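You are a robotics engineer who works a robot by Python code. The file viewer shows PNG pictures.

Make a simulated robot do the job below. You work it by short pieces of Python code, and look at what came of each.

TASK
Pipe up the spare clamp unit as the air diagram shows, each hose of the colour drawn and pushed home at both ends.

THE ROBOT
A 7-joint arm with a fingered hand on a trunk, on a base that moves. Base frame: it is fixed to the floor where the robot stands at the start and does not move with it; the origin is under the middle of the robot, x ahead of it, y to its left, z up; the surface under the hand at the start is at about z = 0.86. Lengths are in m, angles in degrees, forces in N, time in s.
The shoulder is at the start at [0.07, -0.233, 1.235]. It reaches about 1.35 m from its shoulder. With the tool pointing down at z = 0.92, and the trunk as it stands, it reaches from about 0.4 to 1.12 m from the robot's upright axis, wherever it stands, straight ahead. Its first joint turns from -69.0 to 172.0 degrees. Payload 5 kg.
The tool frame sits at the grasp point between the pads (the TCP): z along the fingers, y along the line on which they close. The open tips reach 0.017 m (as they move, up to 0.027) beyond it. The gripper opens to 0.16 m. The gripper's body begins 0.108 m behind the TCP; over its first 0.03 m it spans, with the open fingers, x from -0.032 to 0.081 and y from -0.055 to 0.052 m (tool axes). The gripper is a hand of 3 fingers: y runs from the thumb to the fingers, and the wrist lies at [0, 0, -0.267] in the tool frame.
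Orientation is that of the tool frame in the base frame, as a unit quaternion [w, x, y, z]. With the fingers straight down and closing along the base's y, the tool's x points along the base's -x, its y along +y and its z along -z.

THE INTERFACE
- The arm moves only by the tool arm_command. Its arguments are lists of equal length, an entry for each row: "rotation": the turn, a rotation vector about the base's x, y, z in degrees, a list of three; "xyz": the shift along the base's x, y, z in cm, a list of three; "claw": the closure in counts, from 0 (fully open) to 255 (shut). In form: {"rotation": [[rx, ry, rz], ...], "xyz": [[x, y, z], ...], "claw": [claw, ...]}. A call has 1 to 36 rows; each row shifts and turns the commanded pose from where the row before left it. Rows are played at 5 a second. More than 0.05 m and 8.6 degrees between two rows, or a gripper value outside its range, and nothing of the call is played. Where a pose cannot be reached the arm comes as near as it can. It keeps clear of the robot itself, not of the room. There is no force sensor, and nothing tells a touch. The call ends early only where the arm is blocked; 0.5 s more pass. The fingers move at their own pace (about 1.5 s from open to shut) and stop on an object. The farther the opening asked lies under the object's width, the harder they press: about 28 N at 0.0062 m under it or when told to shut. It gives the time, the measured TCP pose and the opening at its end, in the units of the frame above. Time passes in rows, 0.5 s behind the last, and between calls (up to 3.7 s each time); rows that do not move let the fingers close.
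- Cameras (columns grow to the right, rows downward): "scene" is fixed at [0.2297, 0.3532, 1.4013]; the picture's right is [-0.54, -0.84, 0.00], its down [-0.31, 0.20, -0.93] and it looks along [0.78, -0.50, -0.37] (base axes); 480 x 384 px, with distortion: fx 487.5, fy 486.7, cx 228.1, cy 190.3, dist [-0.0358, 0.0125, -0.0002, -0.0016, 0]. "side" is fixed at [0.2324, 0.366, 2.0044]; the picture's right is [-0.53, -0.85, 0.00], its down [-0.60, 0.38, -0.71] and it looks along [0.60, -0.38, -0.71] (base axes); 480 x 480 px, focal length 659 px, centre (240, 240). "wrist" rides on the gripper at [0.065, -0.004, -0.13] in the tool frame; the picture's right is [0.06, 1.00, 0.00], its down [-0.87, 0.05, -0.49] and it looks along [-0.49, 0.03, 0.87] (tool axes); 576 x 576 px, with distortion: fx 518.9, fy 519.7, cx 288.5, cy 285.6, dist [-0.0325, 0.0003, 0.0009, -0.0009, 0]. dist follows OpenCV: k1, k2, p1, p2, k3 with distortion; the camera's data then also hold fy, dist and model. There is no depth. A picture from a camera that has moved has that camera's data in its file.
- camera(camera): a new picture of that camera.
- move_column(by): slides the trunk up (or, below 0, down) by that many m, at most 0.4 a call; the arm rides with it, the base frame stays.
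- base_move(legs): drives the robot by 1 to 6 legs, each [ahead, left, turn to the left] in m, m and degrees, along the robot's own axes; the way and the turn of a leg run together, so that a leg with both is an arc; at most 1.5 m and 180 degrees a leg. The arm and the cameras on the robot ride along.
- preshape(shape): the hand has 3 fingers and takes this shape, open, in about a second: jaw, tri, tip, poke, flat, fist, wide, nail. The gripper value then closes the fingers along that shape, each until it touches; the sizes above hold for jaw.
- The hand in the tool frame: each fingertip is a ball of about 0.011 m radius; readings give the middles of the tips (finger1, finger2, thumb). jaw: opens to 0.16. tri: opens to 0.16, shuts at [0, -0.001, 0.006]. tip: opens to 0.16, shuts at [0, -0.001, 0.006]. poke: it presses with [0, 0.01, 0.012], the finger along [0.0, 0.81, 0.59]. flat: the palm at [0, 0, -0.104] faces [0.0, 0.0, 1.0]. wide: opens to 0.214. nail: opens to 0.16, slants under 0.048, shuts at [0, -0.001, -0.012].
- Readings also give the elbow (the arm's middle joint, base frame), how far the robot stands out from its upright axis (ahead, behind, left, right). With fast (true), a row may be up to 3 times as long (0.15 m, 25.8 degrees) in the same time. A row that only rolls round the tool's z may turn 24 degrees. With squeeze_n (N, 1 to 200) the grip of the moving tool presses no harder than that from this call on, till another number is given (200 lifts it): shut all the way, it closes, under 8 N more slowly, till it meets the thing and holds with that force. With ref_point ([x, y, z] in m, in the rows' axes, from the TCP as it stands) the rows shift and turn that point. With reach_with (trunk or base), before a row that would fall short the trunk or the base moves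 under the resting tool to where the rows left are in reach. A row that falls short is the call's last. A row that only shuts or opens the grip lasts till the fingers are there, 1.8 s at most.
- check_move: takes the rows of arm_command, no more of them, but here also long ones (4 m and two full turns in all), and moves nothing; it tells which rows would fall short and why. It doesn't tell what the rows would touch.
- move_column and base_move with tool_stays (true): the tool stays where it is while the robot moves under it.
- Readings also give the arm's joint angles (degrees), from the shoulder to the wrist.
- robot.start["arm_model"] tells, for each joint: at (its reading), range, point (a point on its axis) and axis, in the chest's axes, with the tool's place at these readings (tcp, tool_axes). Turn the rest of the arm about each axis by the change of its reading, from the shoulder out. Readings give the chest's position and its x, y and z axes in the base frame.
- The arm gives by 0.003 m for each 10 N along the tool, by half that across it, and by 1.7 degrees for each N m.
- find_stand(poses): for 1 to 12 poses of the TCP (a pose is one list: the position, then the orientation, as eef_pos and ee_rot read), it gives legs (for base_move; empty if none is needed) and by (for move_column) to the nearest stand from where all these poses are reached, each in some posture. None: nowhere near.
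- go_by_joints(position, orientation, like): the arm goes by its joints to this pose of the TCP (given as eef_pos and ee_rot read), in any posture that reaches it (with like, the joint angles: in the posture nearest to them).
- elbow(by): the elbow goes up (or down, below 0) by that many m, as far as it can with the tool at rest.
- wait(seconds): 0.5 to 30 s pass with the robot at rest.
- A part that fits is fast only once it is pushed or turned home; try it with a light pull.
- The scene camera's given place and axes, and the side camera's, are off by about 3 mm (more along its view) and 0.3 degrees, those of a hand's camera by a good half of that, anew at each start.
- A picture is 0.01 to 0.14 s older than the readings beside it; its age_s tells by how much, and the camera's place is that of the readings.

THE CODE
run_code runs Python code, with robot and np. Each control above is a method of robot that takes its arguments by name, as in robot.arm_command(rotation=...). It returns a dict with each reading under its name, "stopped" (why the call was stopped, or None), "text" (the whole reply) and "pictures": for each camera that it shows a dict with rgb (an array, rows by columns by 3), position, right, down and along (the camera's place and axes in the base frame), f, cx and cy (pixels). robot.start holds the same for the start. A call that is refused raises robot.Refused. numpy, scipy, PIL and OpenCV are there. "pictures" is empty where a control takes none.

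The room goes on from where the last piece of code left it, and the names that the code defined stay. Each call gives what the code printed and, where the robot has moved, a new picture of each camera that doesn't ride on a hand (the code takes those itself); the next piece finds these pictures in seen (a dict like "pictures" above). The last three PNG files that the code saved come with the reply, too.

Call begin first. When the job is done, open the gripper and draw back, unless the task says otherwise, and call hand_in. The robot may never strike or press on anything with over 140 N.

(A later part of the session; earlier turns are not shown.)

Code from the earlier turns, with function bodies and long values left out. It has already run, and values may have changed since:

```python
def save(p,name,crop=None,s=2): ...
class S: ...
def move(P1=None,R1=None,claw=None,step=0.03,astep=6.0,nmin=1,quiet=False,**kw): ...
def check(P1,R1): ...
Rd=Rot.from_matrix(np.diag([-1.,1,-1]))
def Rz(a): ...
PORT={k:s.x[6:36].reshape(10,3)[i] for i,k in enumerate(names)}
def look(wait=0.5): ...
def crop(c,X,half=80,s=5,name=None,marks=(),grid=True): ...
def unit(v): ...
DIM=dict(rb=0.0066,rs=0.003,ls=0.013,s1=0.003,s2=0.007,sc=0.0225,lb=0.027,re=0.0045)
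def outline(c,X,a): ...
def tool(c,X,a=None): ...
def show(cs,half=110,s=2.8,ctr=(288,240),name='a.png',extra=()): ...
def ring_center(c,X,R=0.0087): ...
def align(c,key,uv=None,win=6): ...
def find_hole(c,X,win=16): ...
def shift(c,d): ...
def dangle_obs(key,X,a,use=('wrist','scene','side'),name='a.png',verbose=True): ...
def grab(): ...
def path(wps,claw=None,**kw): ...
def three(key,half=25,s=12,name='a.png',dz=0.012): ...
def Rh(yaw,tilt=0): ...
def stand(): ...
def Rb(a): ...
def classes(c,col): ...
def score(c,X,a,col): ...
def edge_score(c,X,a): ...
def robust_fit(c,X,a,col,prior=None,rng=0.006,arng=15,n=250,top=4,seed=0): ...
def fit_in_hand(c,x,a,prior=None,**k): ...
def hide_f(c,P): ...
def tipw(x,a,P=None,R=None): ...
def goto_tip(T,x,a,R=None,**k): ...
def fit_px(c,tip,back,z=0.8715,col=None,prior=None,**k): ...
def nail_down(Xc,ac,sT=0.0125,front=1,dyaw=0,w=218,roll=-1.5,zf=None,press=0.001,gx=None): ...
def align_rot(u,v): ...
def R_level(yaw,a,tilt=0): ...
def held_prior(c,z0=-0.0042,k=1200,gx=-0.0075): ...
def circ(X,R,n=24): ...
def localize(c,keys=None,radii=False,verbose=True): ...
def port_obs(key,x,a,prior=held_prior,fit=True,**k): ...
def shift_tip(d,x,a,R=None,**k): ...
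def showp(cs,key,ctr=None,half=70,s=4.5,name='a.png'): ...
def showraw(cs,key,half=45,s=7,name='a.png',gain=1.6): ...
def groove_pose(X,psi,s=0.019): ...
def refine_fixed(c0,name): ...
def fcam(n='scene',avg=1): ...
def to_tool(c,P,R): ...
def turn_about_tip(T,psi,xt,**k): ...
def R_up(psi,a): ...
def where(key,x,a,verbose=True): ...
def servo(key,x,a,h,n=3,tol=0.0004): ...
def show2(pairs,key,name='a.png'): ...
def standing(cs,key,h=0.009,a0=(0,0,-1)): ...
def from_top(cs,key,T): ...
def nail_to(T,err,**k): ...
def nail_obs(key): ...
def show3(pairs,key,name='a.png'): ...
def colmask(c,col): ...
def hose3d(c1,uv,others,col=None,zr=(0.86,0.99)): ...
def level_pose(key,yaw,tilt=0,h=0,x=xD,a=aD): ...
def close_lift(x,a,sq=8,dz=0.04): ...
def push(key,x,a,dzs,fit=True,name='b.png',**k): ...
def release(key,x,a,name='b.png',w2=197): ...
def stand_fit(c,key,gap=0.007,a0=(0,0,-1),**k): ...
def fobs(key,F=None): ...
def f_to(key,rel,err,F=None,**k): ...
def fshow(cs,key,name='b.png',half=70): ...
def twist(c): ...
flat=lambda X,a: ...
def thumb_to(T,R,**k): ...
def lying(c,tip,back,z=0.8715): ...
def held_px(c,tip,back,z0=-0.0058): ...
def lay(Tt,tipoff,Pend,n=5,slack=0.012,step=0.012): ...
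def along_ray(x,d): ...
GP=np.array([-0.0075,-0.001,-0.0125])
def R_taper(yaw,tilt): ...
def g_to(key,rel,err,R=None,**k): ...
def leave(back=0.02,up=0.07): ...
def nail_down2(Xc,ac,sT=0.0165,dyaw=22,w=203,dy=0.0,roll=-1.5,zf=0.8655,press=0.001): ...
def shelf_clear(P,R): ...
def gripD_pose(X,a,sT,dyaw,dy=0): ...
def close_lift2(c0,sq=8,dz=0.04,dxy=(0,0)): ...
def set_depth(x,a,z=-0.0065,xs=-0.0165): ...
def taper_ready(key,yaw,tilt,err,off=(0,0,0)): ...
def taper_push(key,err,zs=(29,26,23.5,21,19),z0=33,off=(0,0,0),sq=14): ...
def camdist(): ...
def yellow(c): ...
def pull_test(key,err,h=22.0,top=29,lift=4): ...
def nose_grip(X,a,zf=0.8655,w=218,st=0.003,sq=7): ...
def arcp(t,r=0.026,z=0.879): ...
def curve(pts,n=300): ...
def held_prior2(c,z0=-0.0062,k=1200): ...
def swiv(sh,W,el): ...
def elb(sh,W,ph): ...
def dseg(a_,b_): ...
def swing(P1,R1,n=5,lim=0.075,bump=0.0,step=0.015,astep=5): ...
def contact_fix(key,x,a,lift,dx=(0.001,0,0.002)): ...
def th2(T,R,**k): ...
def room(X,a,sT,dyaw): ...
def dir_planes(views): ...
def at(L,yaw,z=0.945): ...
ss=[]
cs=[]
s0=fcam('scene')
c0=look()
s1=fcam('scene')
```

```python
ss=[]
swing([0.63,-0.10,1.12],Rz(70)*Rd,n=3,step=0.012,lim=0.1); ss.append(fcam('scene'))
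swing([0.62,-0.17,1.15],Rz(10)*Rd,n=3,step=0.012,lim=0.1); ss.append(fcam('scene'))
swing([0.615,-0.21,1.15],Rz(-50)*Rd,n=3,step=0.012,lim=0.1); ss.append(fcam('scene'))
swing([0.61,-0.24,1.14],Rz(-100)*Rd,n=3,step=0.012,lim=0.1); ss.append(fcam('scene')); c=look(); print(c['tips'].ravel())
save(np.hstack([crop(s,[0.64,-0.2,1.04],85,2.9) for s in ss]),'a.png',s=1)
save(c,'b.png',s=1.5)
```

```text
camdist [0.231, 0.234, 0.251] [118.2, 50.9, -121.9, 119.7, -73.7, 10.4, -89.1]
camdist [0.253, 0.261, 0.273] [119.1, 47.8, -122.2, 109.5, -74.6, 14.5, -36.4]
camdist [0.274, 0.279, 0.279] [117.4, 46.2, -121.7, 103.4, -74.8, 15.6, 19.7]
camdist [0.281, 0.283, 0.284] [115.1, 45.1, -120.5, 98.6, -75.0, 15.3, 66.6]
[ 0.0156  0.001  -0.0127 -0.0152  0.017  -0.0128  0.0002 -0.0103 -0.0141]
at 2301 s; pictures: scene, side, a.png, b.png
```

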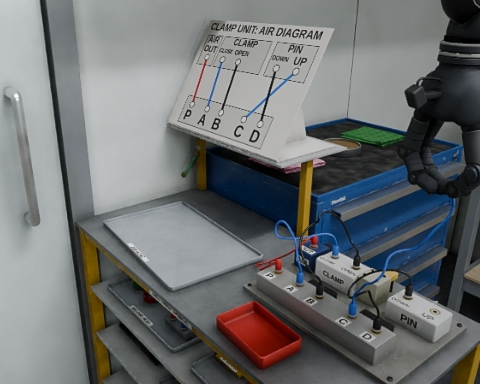

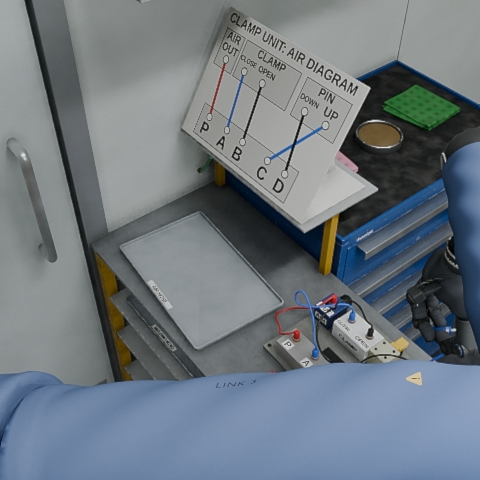

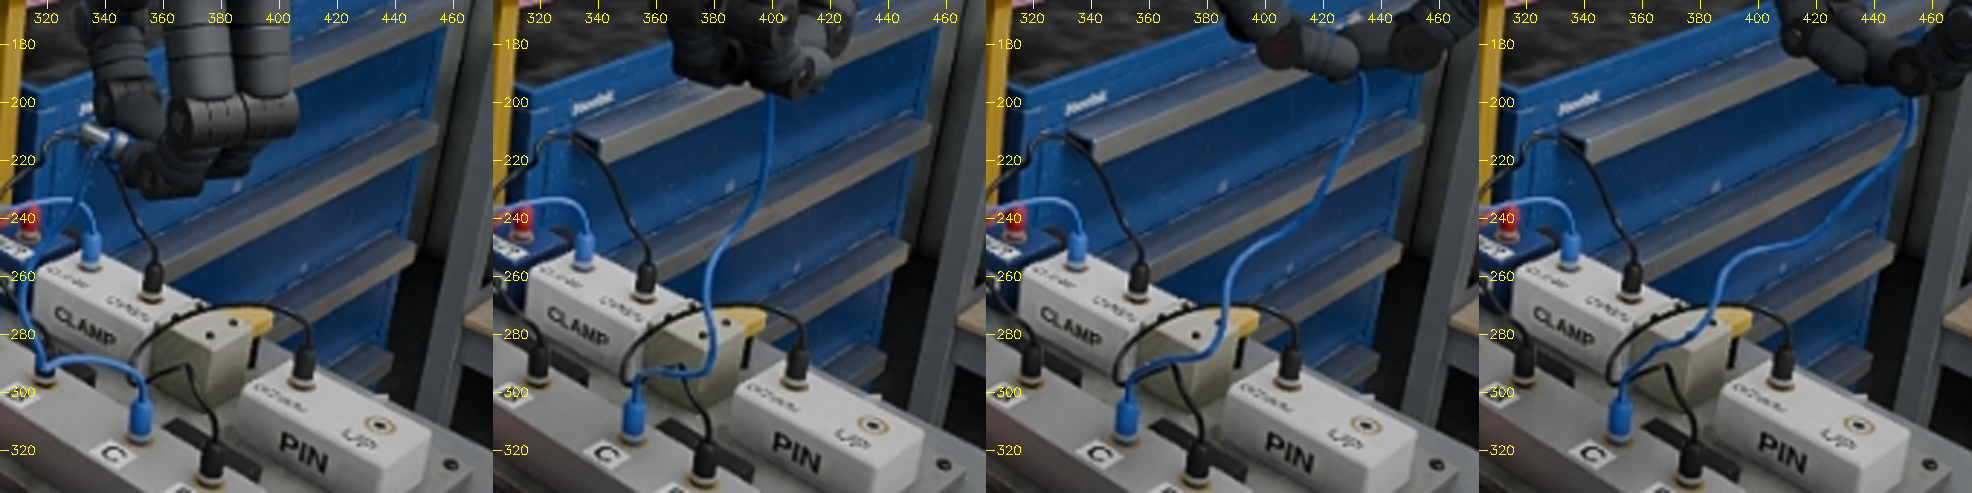

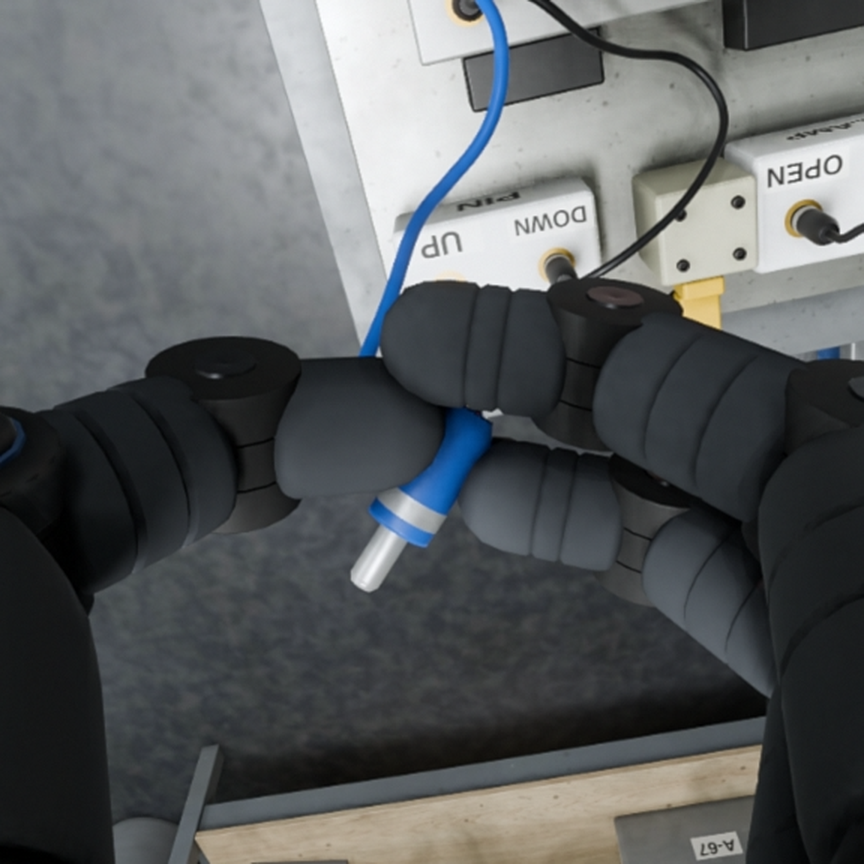

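```python
print(DIM,GP)
a0=unit([-0.83,-0.46,-0.32])
x,a=fit_in_hand(c,np.array([-0.0235,-0.0053,-0.0125]),a0,prior=lambda X,a_:held_prior2(c,-0.0068)(X,a_),rng=0.002,arng=5)
show([c],half=90,s=5,ctr=(280,330))
for t in (0,-4,-8):
    P,R=level_pose('UP',-3,t,0.0,x,a)
    print(t,P,'tool z',R.apply([0,0,1]),'plug',R.apply(a))
    for nm,p in (('thumb DIP',[0,-0.037,-0.02]),('thumb PIP',[0,-0.055,-0.055]),('palm low',[-0.035,-0.04,-0.11]),('wrist',[0,0,-0.267])): print('   ',nm,P+R.apply(p))
P,R=level_pose('UP',-3,-4,0.12,x,a); print(check(P,R))
```

```text
{'rb': 0.006, 'rs': 0.00293, 'ls': 0.012, 's1': 0.0032, 's2': 0.0075, 'sc': 0.021, 'lb': 0.0261, 're': 0.004} [-0.0075 -0.001  -0.0125]
plug world [ 0.5976 -0.2619  1.1525] [-0.6161 -0.6994  0.3624] tool [-0.0218 -0.0062 -0.0133] [-0.7969 -0.4808 -0.3656] score 4.97
0 [ 0.6269 -0.2967  0.9439] tool z [ 0.9986 -0.0523  0.    ] plug [-0.3651  0.0191 -0.9308]
    thumb DIP [ 0.6085 -0.264   0.9248]
    thumb PIP [ 0.5744 -0.2468  0.9155]
    palm low [ 0.5179 -0.2748  0.8933]
    wrist [ 0.3602 -0.2827  0.9439]
-4 [ 0.6244 -0.2966  0.9451] tool z [ 0.9962 -0.0522  0.0698] plug [-0.2994  0.0157 -0.954 ]
    thumb DIP [ 0.6075 -0.264   0.9246]
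    thumb PIP [ 0.5741 -0.2468  0.9129]
    palm low [ 0.5192 -0.2749  0.8869]
    wrist [ 0.3585 -0.2826  0.9265]
-8 [ 0.622  -0.2964  0.9461] tool z [ 0.9889 -0.0518  0.1392] plug [-0.2322  0.0122 -0.9726]
    thumb DIP [ 0.6065 -0.2639  0.9244]
    thumb PIP [ 0.574  -0.2468  0.9103]
    palm low [ 0.5211 -0.275   0.8807]
    wrist [ 0.3579 -0.2826  0.9089]
every row is in reach
fingertips at the last pose, as now bent (base frame): [[0.607, -0.292, 1.076], [0.608, -0.32, 1.058], [0.608, -0.29, 1.057]]
at 2301 s; pictures: scene, side, a.png
```

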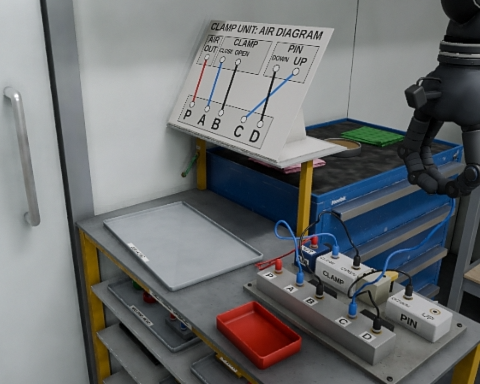

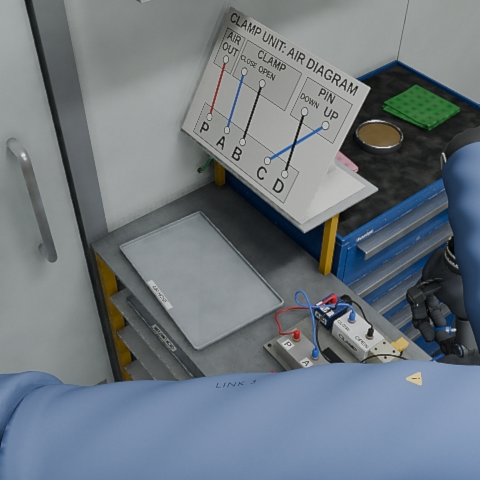

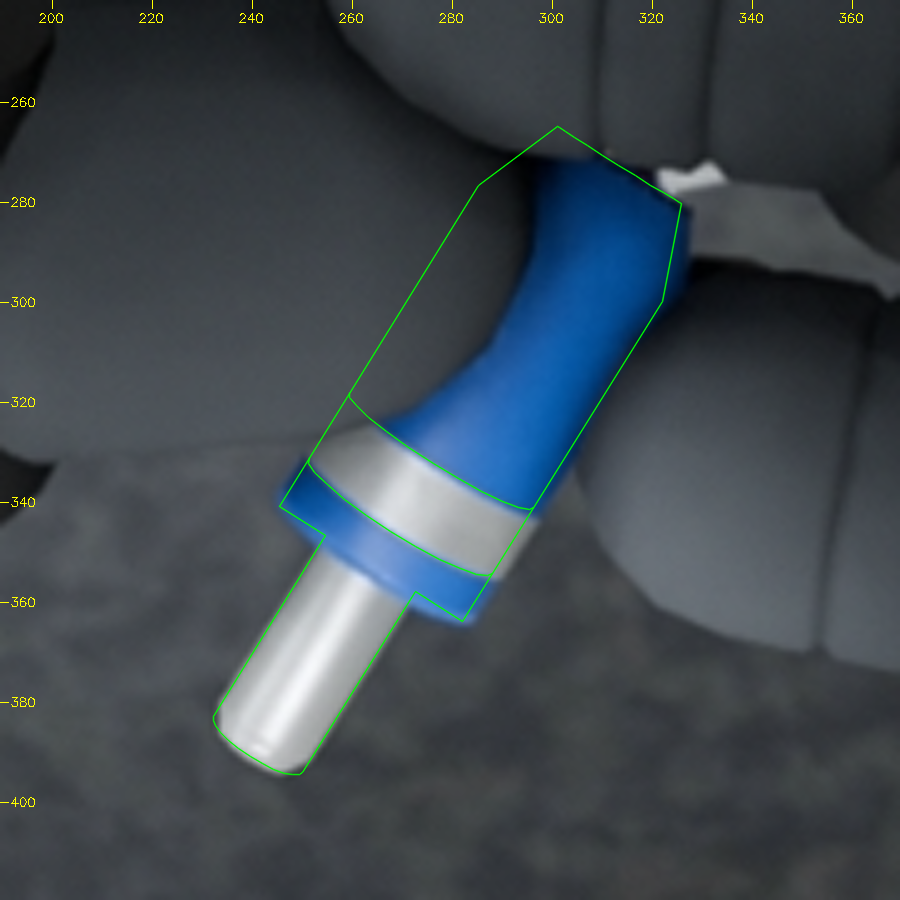

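```python
key='UP'
P,R=level_pose(key,-3,-10,-0.01,x,a); print(check(P,R))
P,R=level_pose(key,-3,0,0.12,x,a)
swing(P,R,n=8,step=0.012); s0=fcam('scene')
P,R=level_pose(key,-3,-10,0.06,x,a)
swing(P,R,n=3,step=0.01); s1=fcam('scene')
c,x1,a1,e=port_obs(key,x,a,prior=lambda c:held_prior2(c,-0.0068),rng=0.0015,arng=4)
save(np.hstack([crop(s,[0.62,-0.25,0.98],80,5) for s in (s0,s1)]),'a.png',s=1)
crop(c,(288,288),288,1.6,name='b.png',marks=outline(c,*c['fit'])+[PORT[key]]);
```

```text
every row is in reach
fingertips at the last pose, as now bent (base frame): [[0.602, -0.29, 0.946], [0.605, -0.319, 0.928], [0.604, -0.289, 0.927]]
camdist [0.261, 0.237, 0.22, 0.199, 0.182, 0.164, 0.162, 0.178] [51.1, 57.6, -65.4, 73.9, -25.5, 65.7, 105.9]
camdist [0.194, 0.208, 0.224] [44.2, 51.6, -61.2, 64.5, -21.8, 75.8, 103.9]
plug world [ 0.6085 -0.3045  0.982 ] [-0.1658  0.0144 -0.9861] tool [-0.022  -0.0062 -0.0125] [-0.8065 -0.4878 -0.334 ] score 3.98
localize ['DOWN', 'UP'] d mm [-1.7 -0.9 -1.6] rot [-0.01  0.06 -0.05] res 0.13 
tip-hole mm [-4.  -3.6 57.6] axis [-0.1667  0.0144 -0.9859]
at 2313 s; pictures: scene, side, a.png, b.png
```

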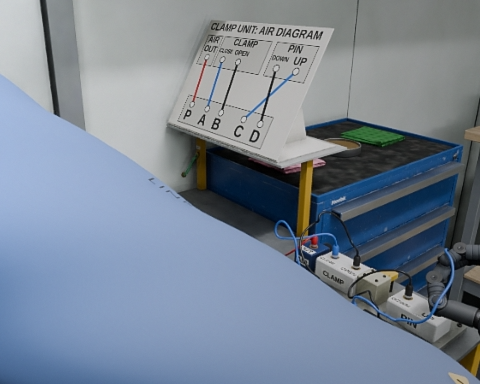

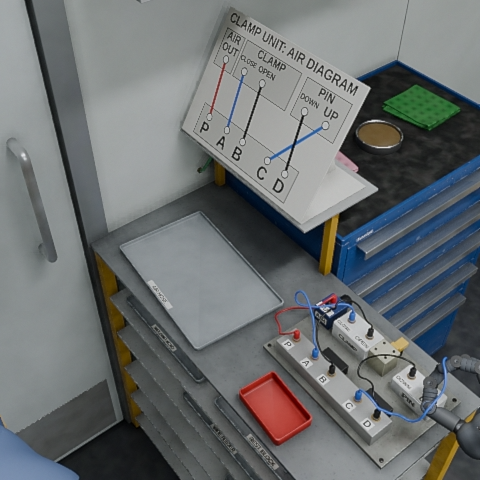

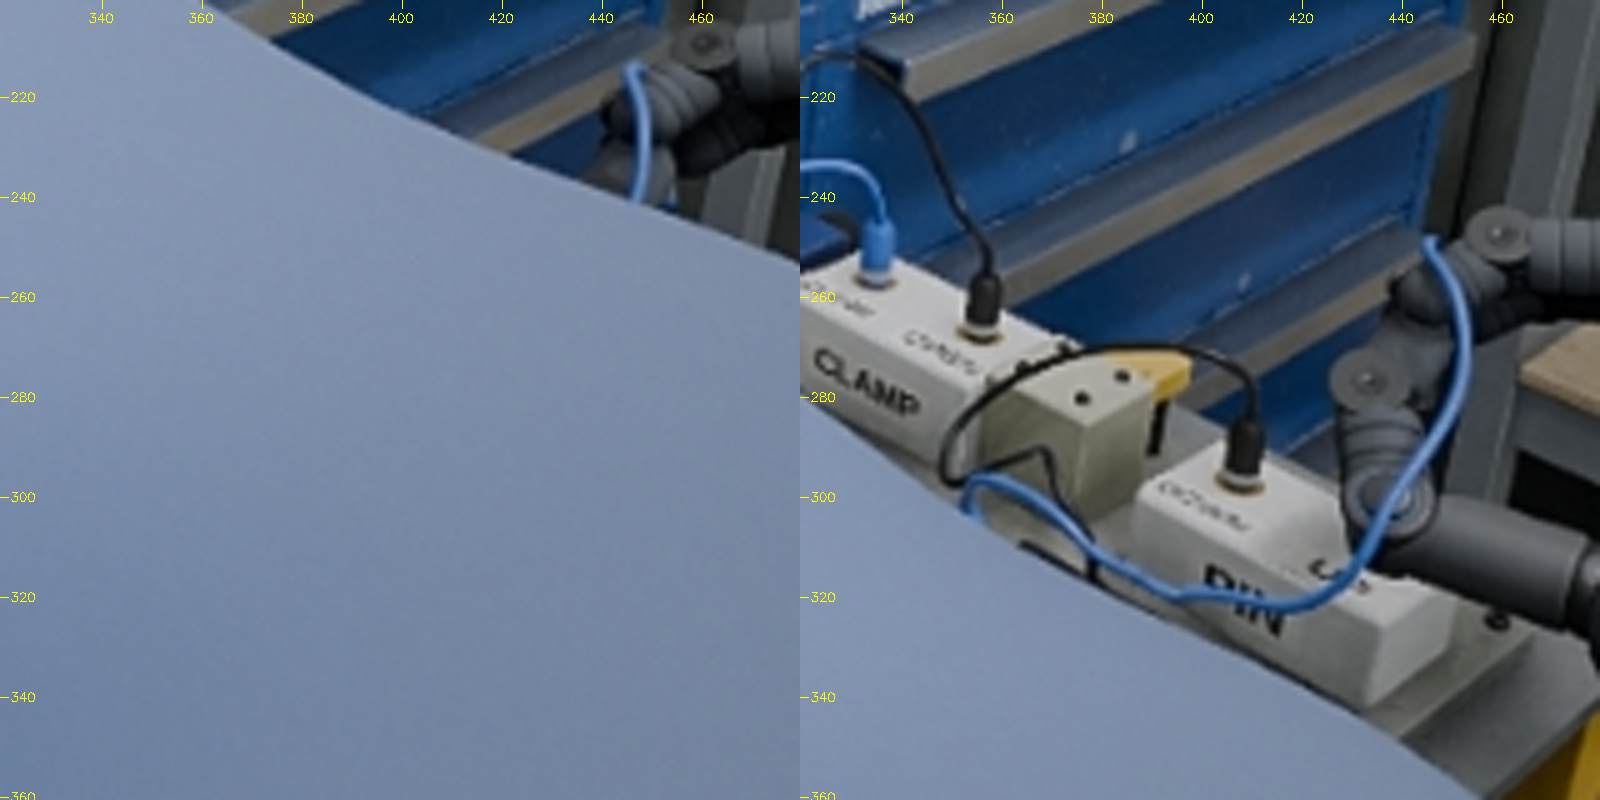

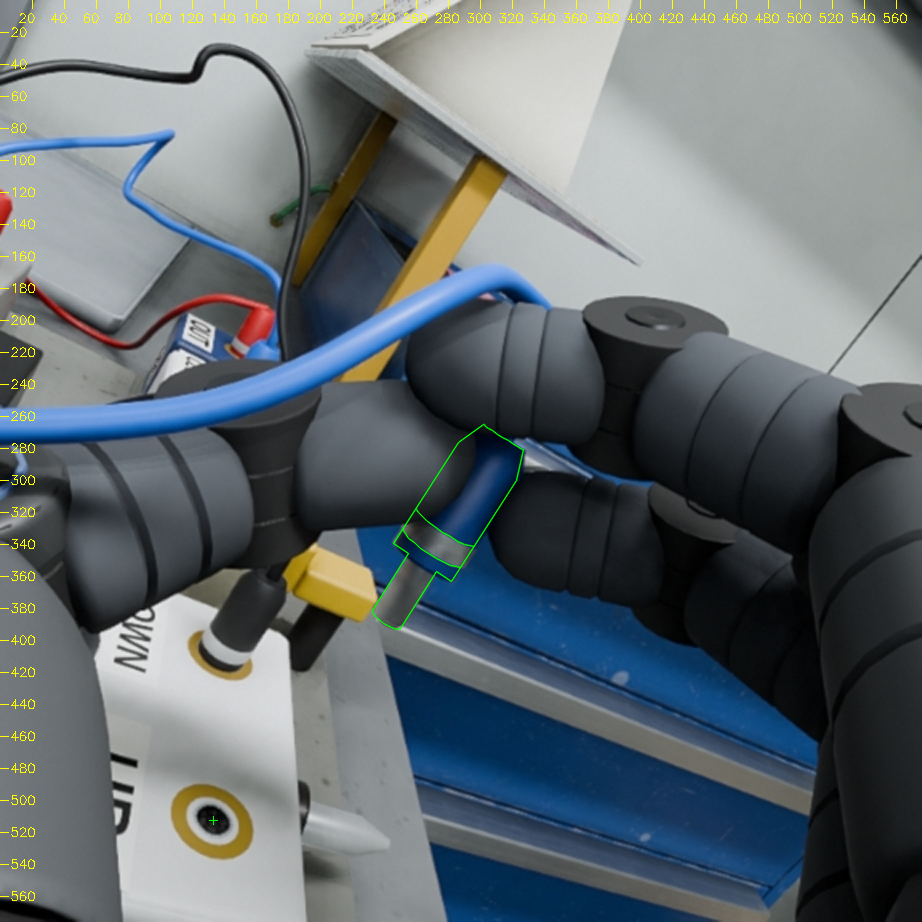

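```python
move(S.P+np.array([0,0,0.03])-e,step=0.006,quiet=True)
c0,x1,a1,e=port_obs(key,x,a,prior=lambda c:held_prior2(c,-0.0068),rng=0.0015,arng=4)
move(S.P+np.array([0,0,0.012])-e,step=0.005,quiet=True)
c1,x2,a2,e=port_obs(key,x,a,prior=lambda c:held_prior2(c,-0.0068),rng=0.0015,arng=4)
showp([c0,c1],key,ctr=(230,380),half=100,s=4.5)
s1=fcam('scene'); s2=fcam('side')
save(np.hstack([crop(s,PORT[key]+[0,0,0.02],45,9,marks=[PORT[key]]+outline(s,*c1['fit'])) for s in (s1,s2)]),'b.png',s=1)
```

```text
plug world [ 0.613  -0.3003  0.9541] [-0.1561  0.0058 -0.9877] tool [-0.022  -0.0062 -0.0124] [-0.8131 -0.4833 -0.3245] score 4.09
localize ['DOWN', 'P', 'UP'] d mm [-2.3 -1.5 -1.1] rot [ 0.02 -0.01 -0.16] res 0.04 
tip-hole mm [ 0.1 -0.4 30.3] axis [-0.1559  0.0066 -0.9878]
plug world [ 0.6139 -0.3008  0.9369] [-0.1741  0.0084 -0.9847] tool [-0.0222 -0.0062 -0.0124] [-0.8072 -0.4811 -0.3421] score 4.43
localize ['DOWN', 'UP'] d mm [-1.6 -0.8 -1.6] rot [-0.    0.03 -0.05] res 0.02 
tip-hole mm [ 1.4  0.1 12.5] axis [-0.1746  0.0085 -0.9846]
at 2316 s; pictures: scene, side, a.png, b.png
```

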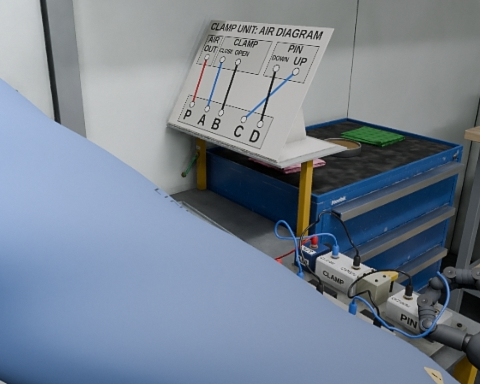

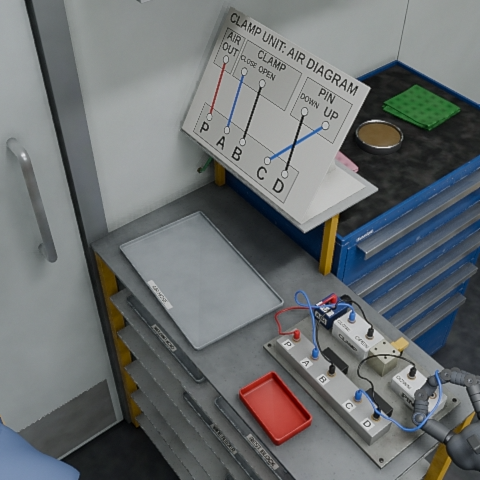

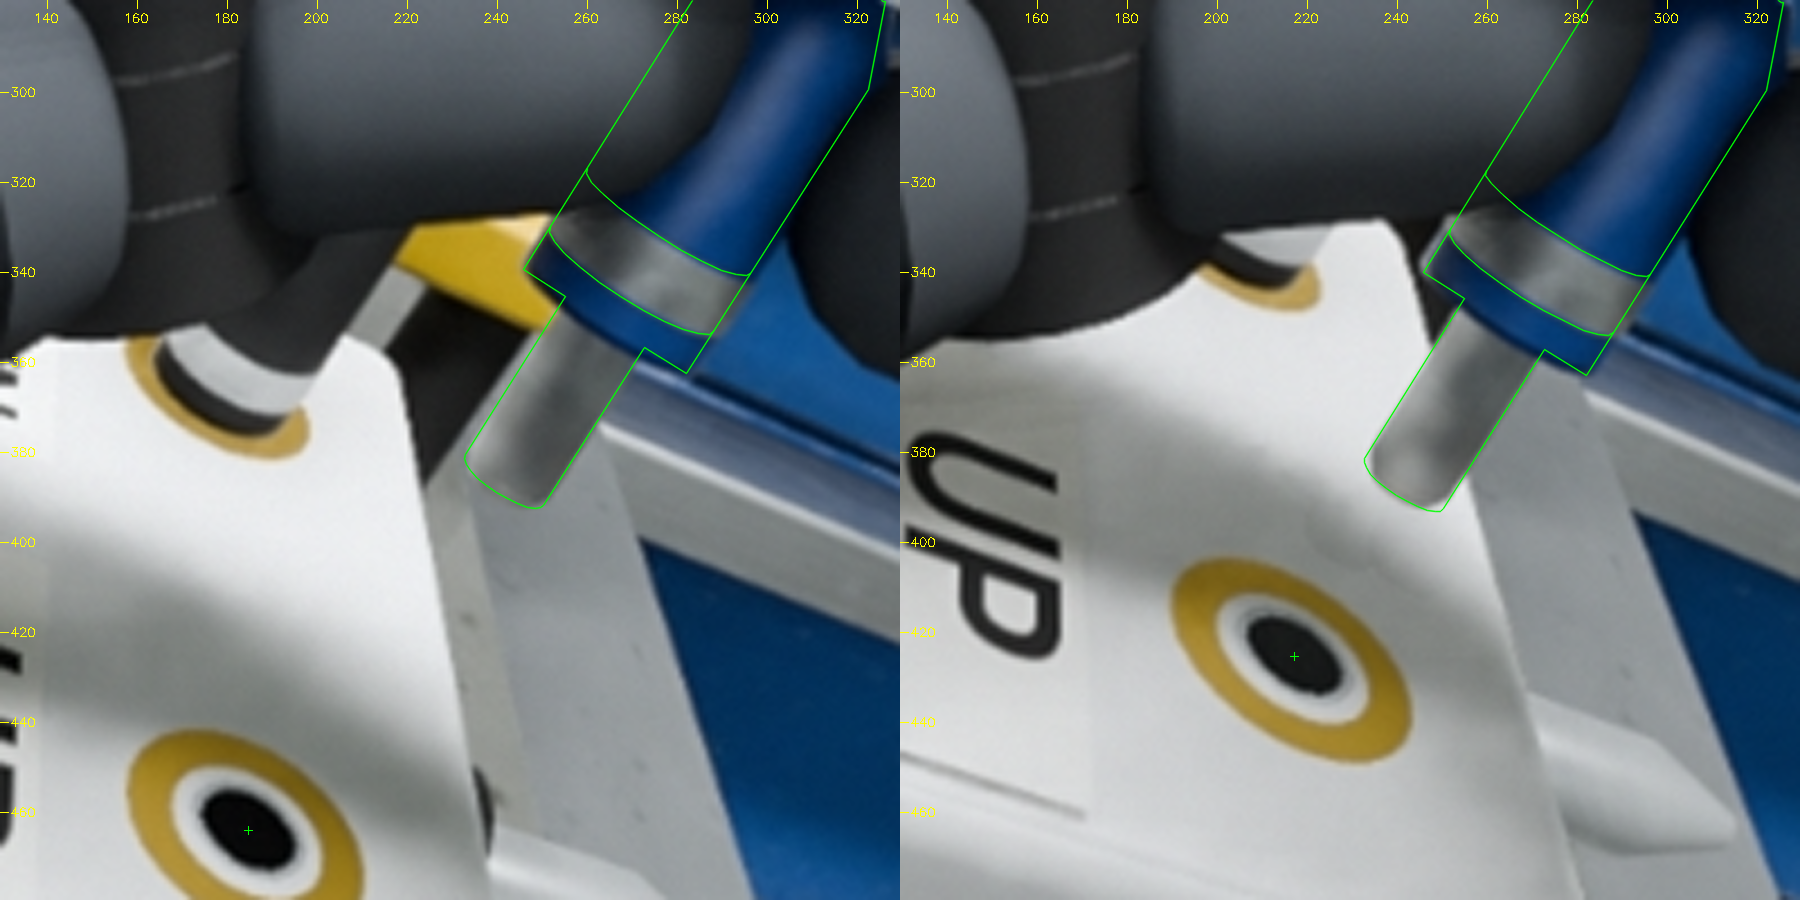

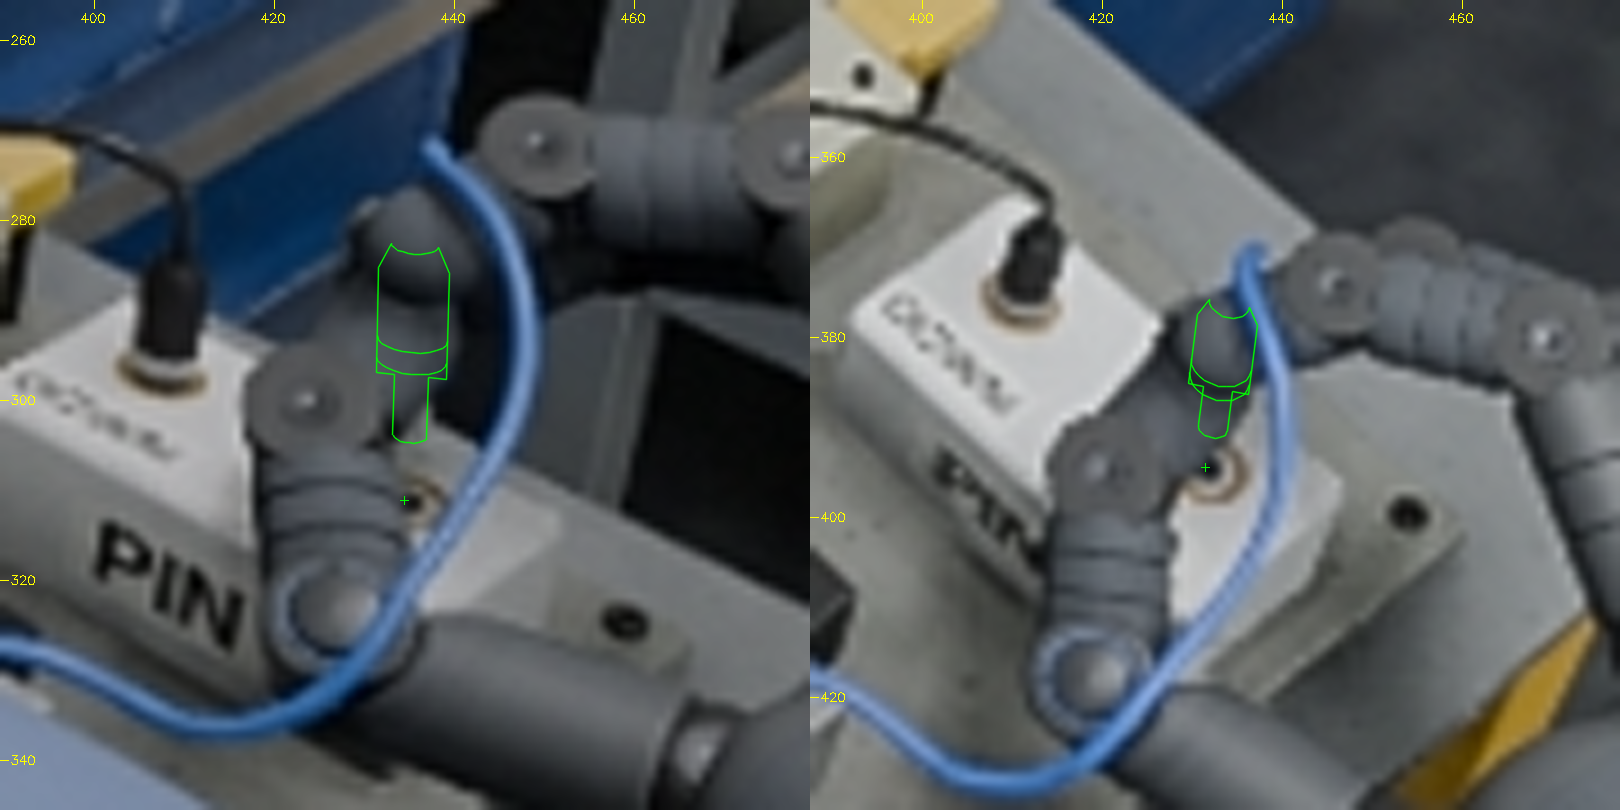

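```python
x=(x1+x2)/2; a=unit(a1+a2+np.array([-0.7969,-0.4808,-0.3656])); print(x,a)
c,e=servo(key,x,a,0.003)
cs=push(key,x,a,[0.0015,0.0015,0.0013])
save(np.hstack([crop(v,(245,385),40,6,marks=[PORT[key]]) for v in [c]+cs]),'a.png',s=1)
```

```text
[-0.0221 -0.0062 -0.0124] [-0.8059 -0.4818 -0.3441]
localize ['DOWN', 'UP'] d mm [-1.7 -0.8 -1.6] rot [-0.    0.03 -0.05] res 0.04 
  tip-hole mm [ 1.3  0.1 12.7] axis [-0.1767  0.0099 -0.9842] tips [ 0.0156  0.001  -0.0127 -0.0152  0.017  -0.0128  0.0002 -0.0103 -0.0141]
localize ['UP'] d mm [-1.8 -1.7 -1.9] rot [-0.    0.04 -0.04] res 0.12 
  tip-hole mm [ 0.1 -0.5  1.7] axis [-0.1768  0.0096 -0.9842] tips [ 0.0156  0.001  -0.0127 -0.0152  0.017  -0.0128  0.0002 -0.0103 -0.0141]
localize ['UP'] d mm [-2.1 -2.  -1.3] rot [-0.    0.04 -0.04] res 0.14 
  tip-hole mm [ 0.2 -0.1  2.8] axis [-0.1772  0.0095 -0.9841] tips [ 0.0156  0.001  -0.0127 -0.0152  0.017  -0.0128  0.0002 -0.0103 -0.0141]
rigid tip-hole [-0.2 -0.1  2.1] lag [-4.1 -4.3 -2. ] rot [ 0.2  0.1 -0.1] tips [ 15.6   1.  -12.7 -15.2  17.  -12.8   0.2 -10.3 -14.1] ['UP']
rigid tip-hole [-0.   0.2  0.2] lag [-4.  -4.  -2.4] rot [ 0.2  0.1 -0.1] tips [ 15.6   1.  -12.7 -15.2  17.  -12.8   0.2 -10.3 -14.1] ['UP']
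rigid tip-hole [-0.7 -0.2 -0.5] lag [-4.7 -4.4 -1.8] rot [ 0.2  0.  -0.1] tips [ 15.6   1.  -12.7 -15.2  17.  -12.8   0.2 -10.3 -14.1] ['UP']
at 2322 s; pictures: scene, side, b.png, a.png
```

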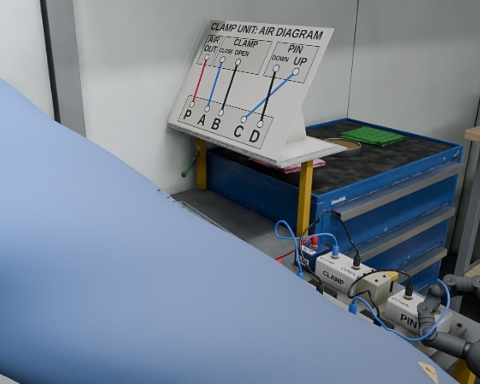

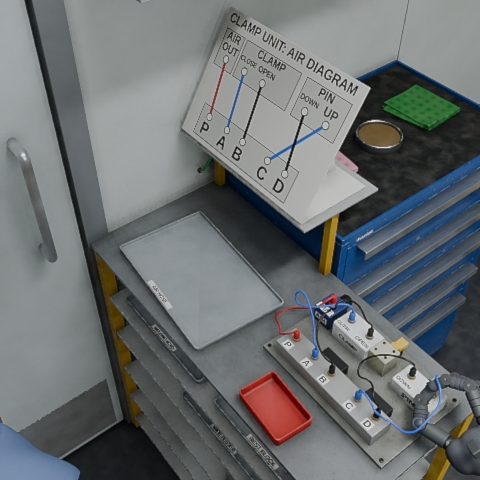

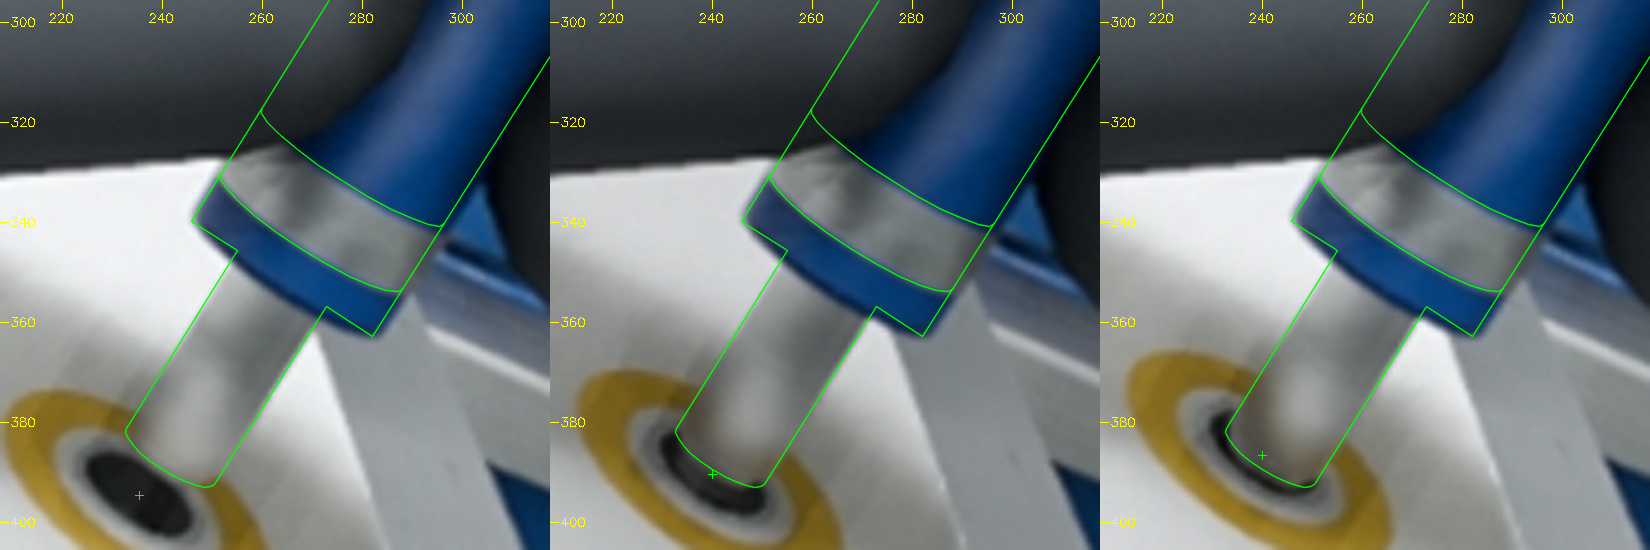

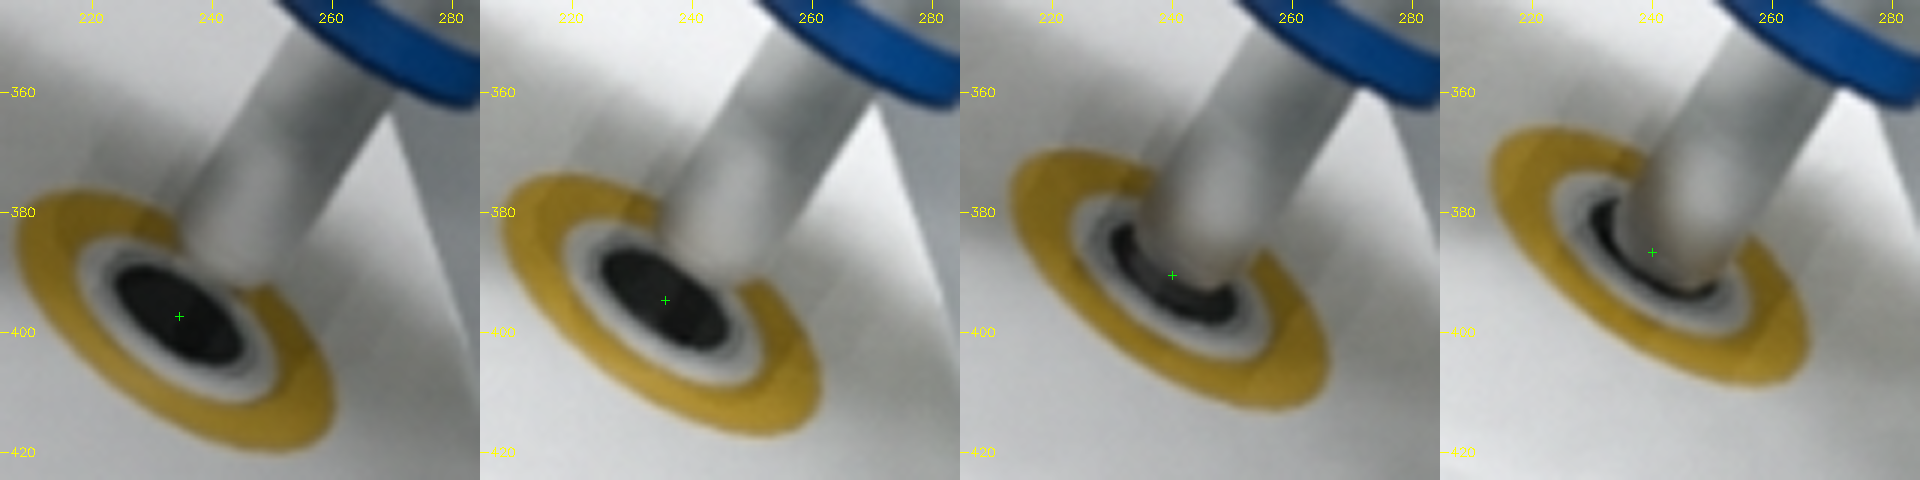

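```python
cs=push(key,x,a,[[0.0002,0.0001,-0.0012],0.0013])
save(np.hstack([crop(v,(245,375),40,8,marks=[PORT[key]]) for v in cs]),'a.png',s=1)
```

```text
rigid tip-hole [-0.4  0.2 -2.1] lag [-4.5 -4.1 -2.3] rot [ 0.2  0.1 -0.1] tips [ 15.6   1.  -12.7 -15.2  17.  -12.8   0.2 -10.3 -14.1] ['UP']
rigid tip-hole [ 0.2  0.1 -2.8] lag [-3.9 -4.2 -1.6] rot [ 0.2  0.1 -0.1] tips [ 15.6   1.  -12.7 -15.2  17.  -12.8   0.2 -10.3 -14.1] ['UP']
at 2324 s; pictures: scene, side, b.png, a.png
```

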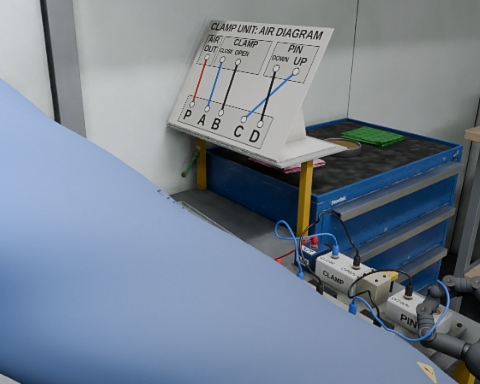

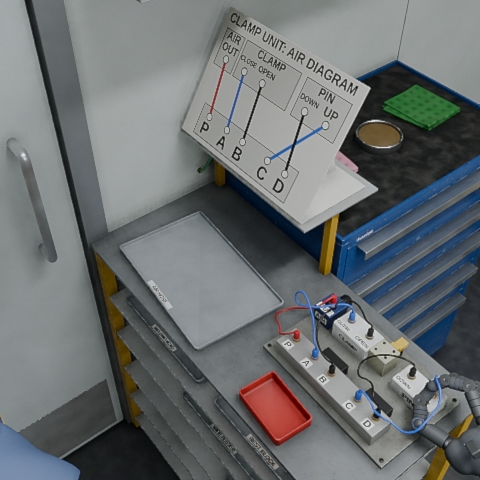

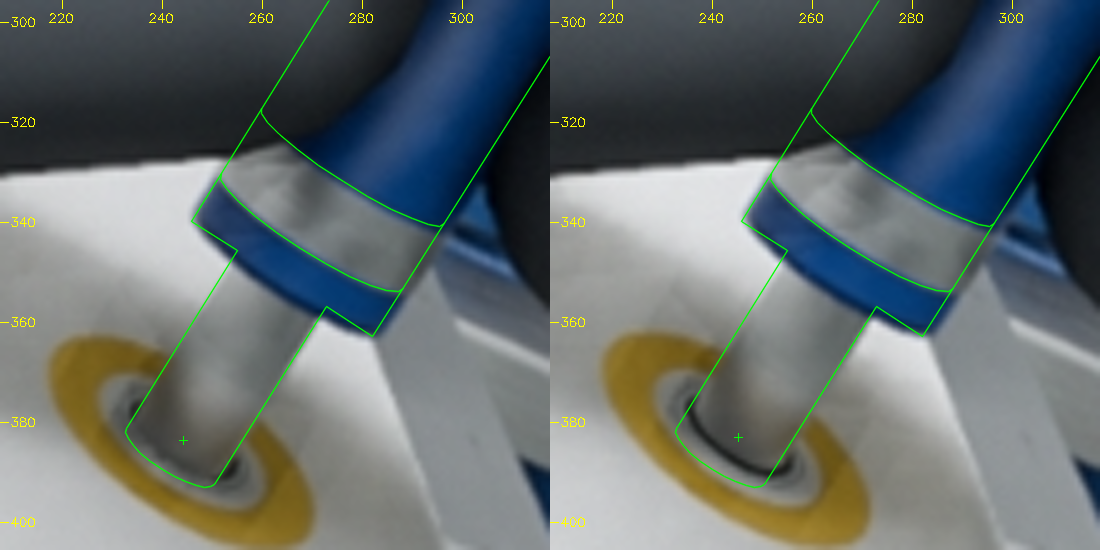

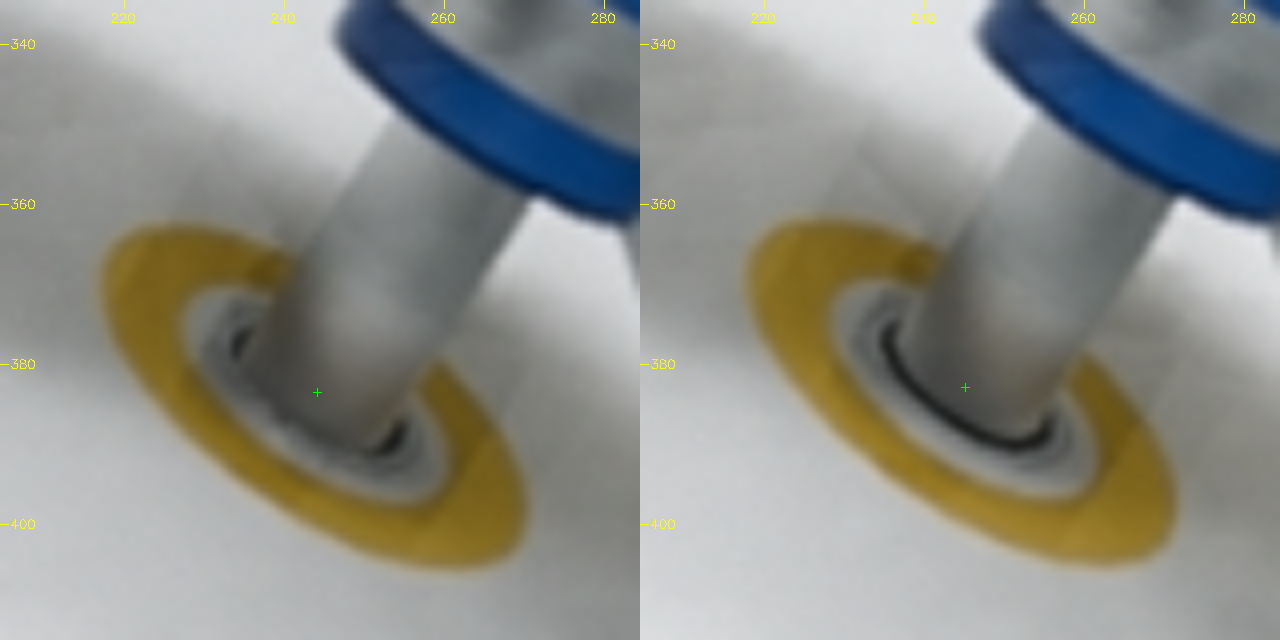

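```python
cs=push(key,x,a,[[-0.0012,0.0001,-0.0009],[-0.0016,0.0001,-0.0008],[-0.0016,0.0001,-0.0008]])
save(np.hstack([crop(v,(258,360),45,7,marks=[PORT[key]]) for v in cs]),'a.png',s=1)
for v in cs:
    X,A=robust_fit(v,*v['fit'],'blue',prior=lambda X,A:list(((X-A*((X[2]-PORT[key][2])/A[2]))-PORT[key])[:2]*1500),rng=0.002,arng=6)
    print('shoulder rel',np.round((X-PORT[key])*1e3,1),A,tool(v,X,A),robust_fit.s)
save(np.hstack([crop(v,(270,340),65,4.8,marks=outline(v,*v['fit'])) for v in cs]),'b.png',s=1)
```

```text
rigid tip-hole [-0.6  0.  -4.2] lag [-3.5 -4.4 -2.2] rot [ 0.2  0.  -0.1] tips [ 15.6   1.  -12.7 -15.2  17.  -12.8   0.2 -10.3 -14.1] ['UP']
rigid tip-hole [-2.8  0.7 -4.5] lag [-4.1 -3.8 -1.6] rot [ 0.2  0.1 -0.1] tips [ 15.6   1.  -12.7 -15.2  17.  -12.8   0.2 -10.3 -14.1] ['UP']
rigid tip-hole [-3.9  0.6 -5.5] lag [-3.7 -4.  -1.8] rot [ 0.2  0.1 -0.1] tips [ 15.6   1.  -12.7 -15.2  17.  -12.8   0.2 -10.3 -14.1] ['UP']
shoulder rel [ 1.6 -0.2  8.9] [-0.1897  0.0299 -0.9814] (array([-0.0219, -0.006 , -0.0125]), array([-0.7912, -0.4961, -0.3577])) 4.153384961431354
shoulder rel [-0.3  0.6 10.4] [ 0.0513 -0.0555 -0.9971] (array([-0.0204, -0.0051, -0.0119]), array([-0.8778, -0.4642, -0.1181])) 4.31935808669661
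shoulder rel [-0.2  0.2  9.1] [ 0.0172 -0.0165 -0.9997] (array([-0.0209, -0.0052, -0.0106]), array([-0.8558, -0.4939, -0.154 ])) 4.115639605202506
at 2327 s; pictures: scene, side, a.png, b.png
```

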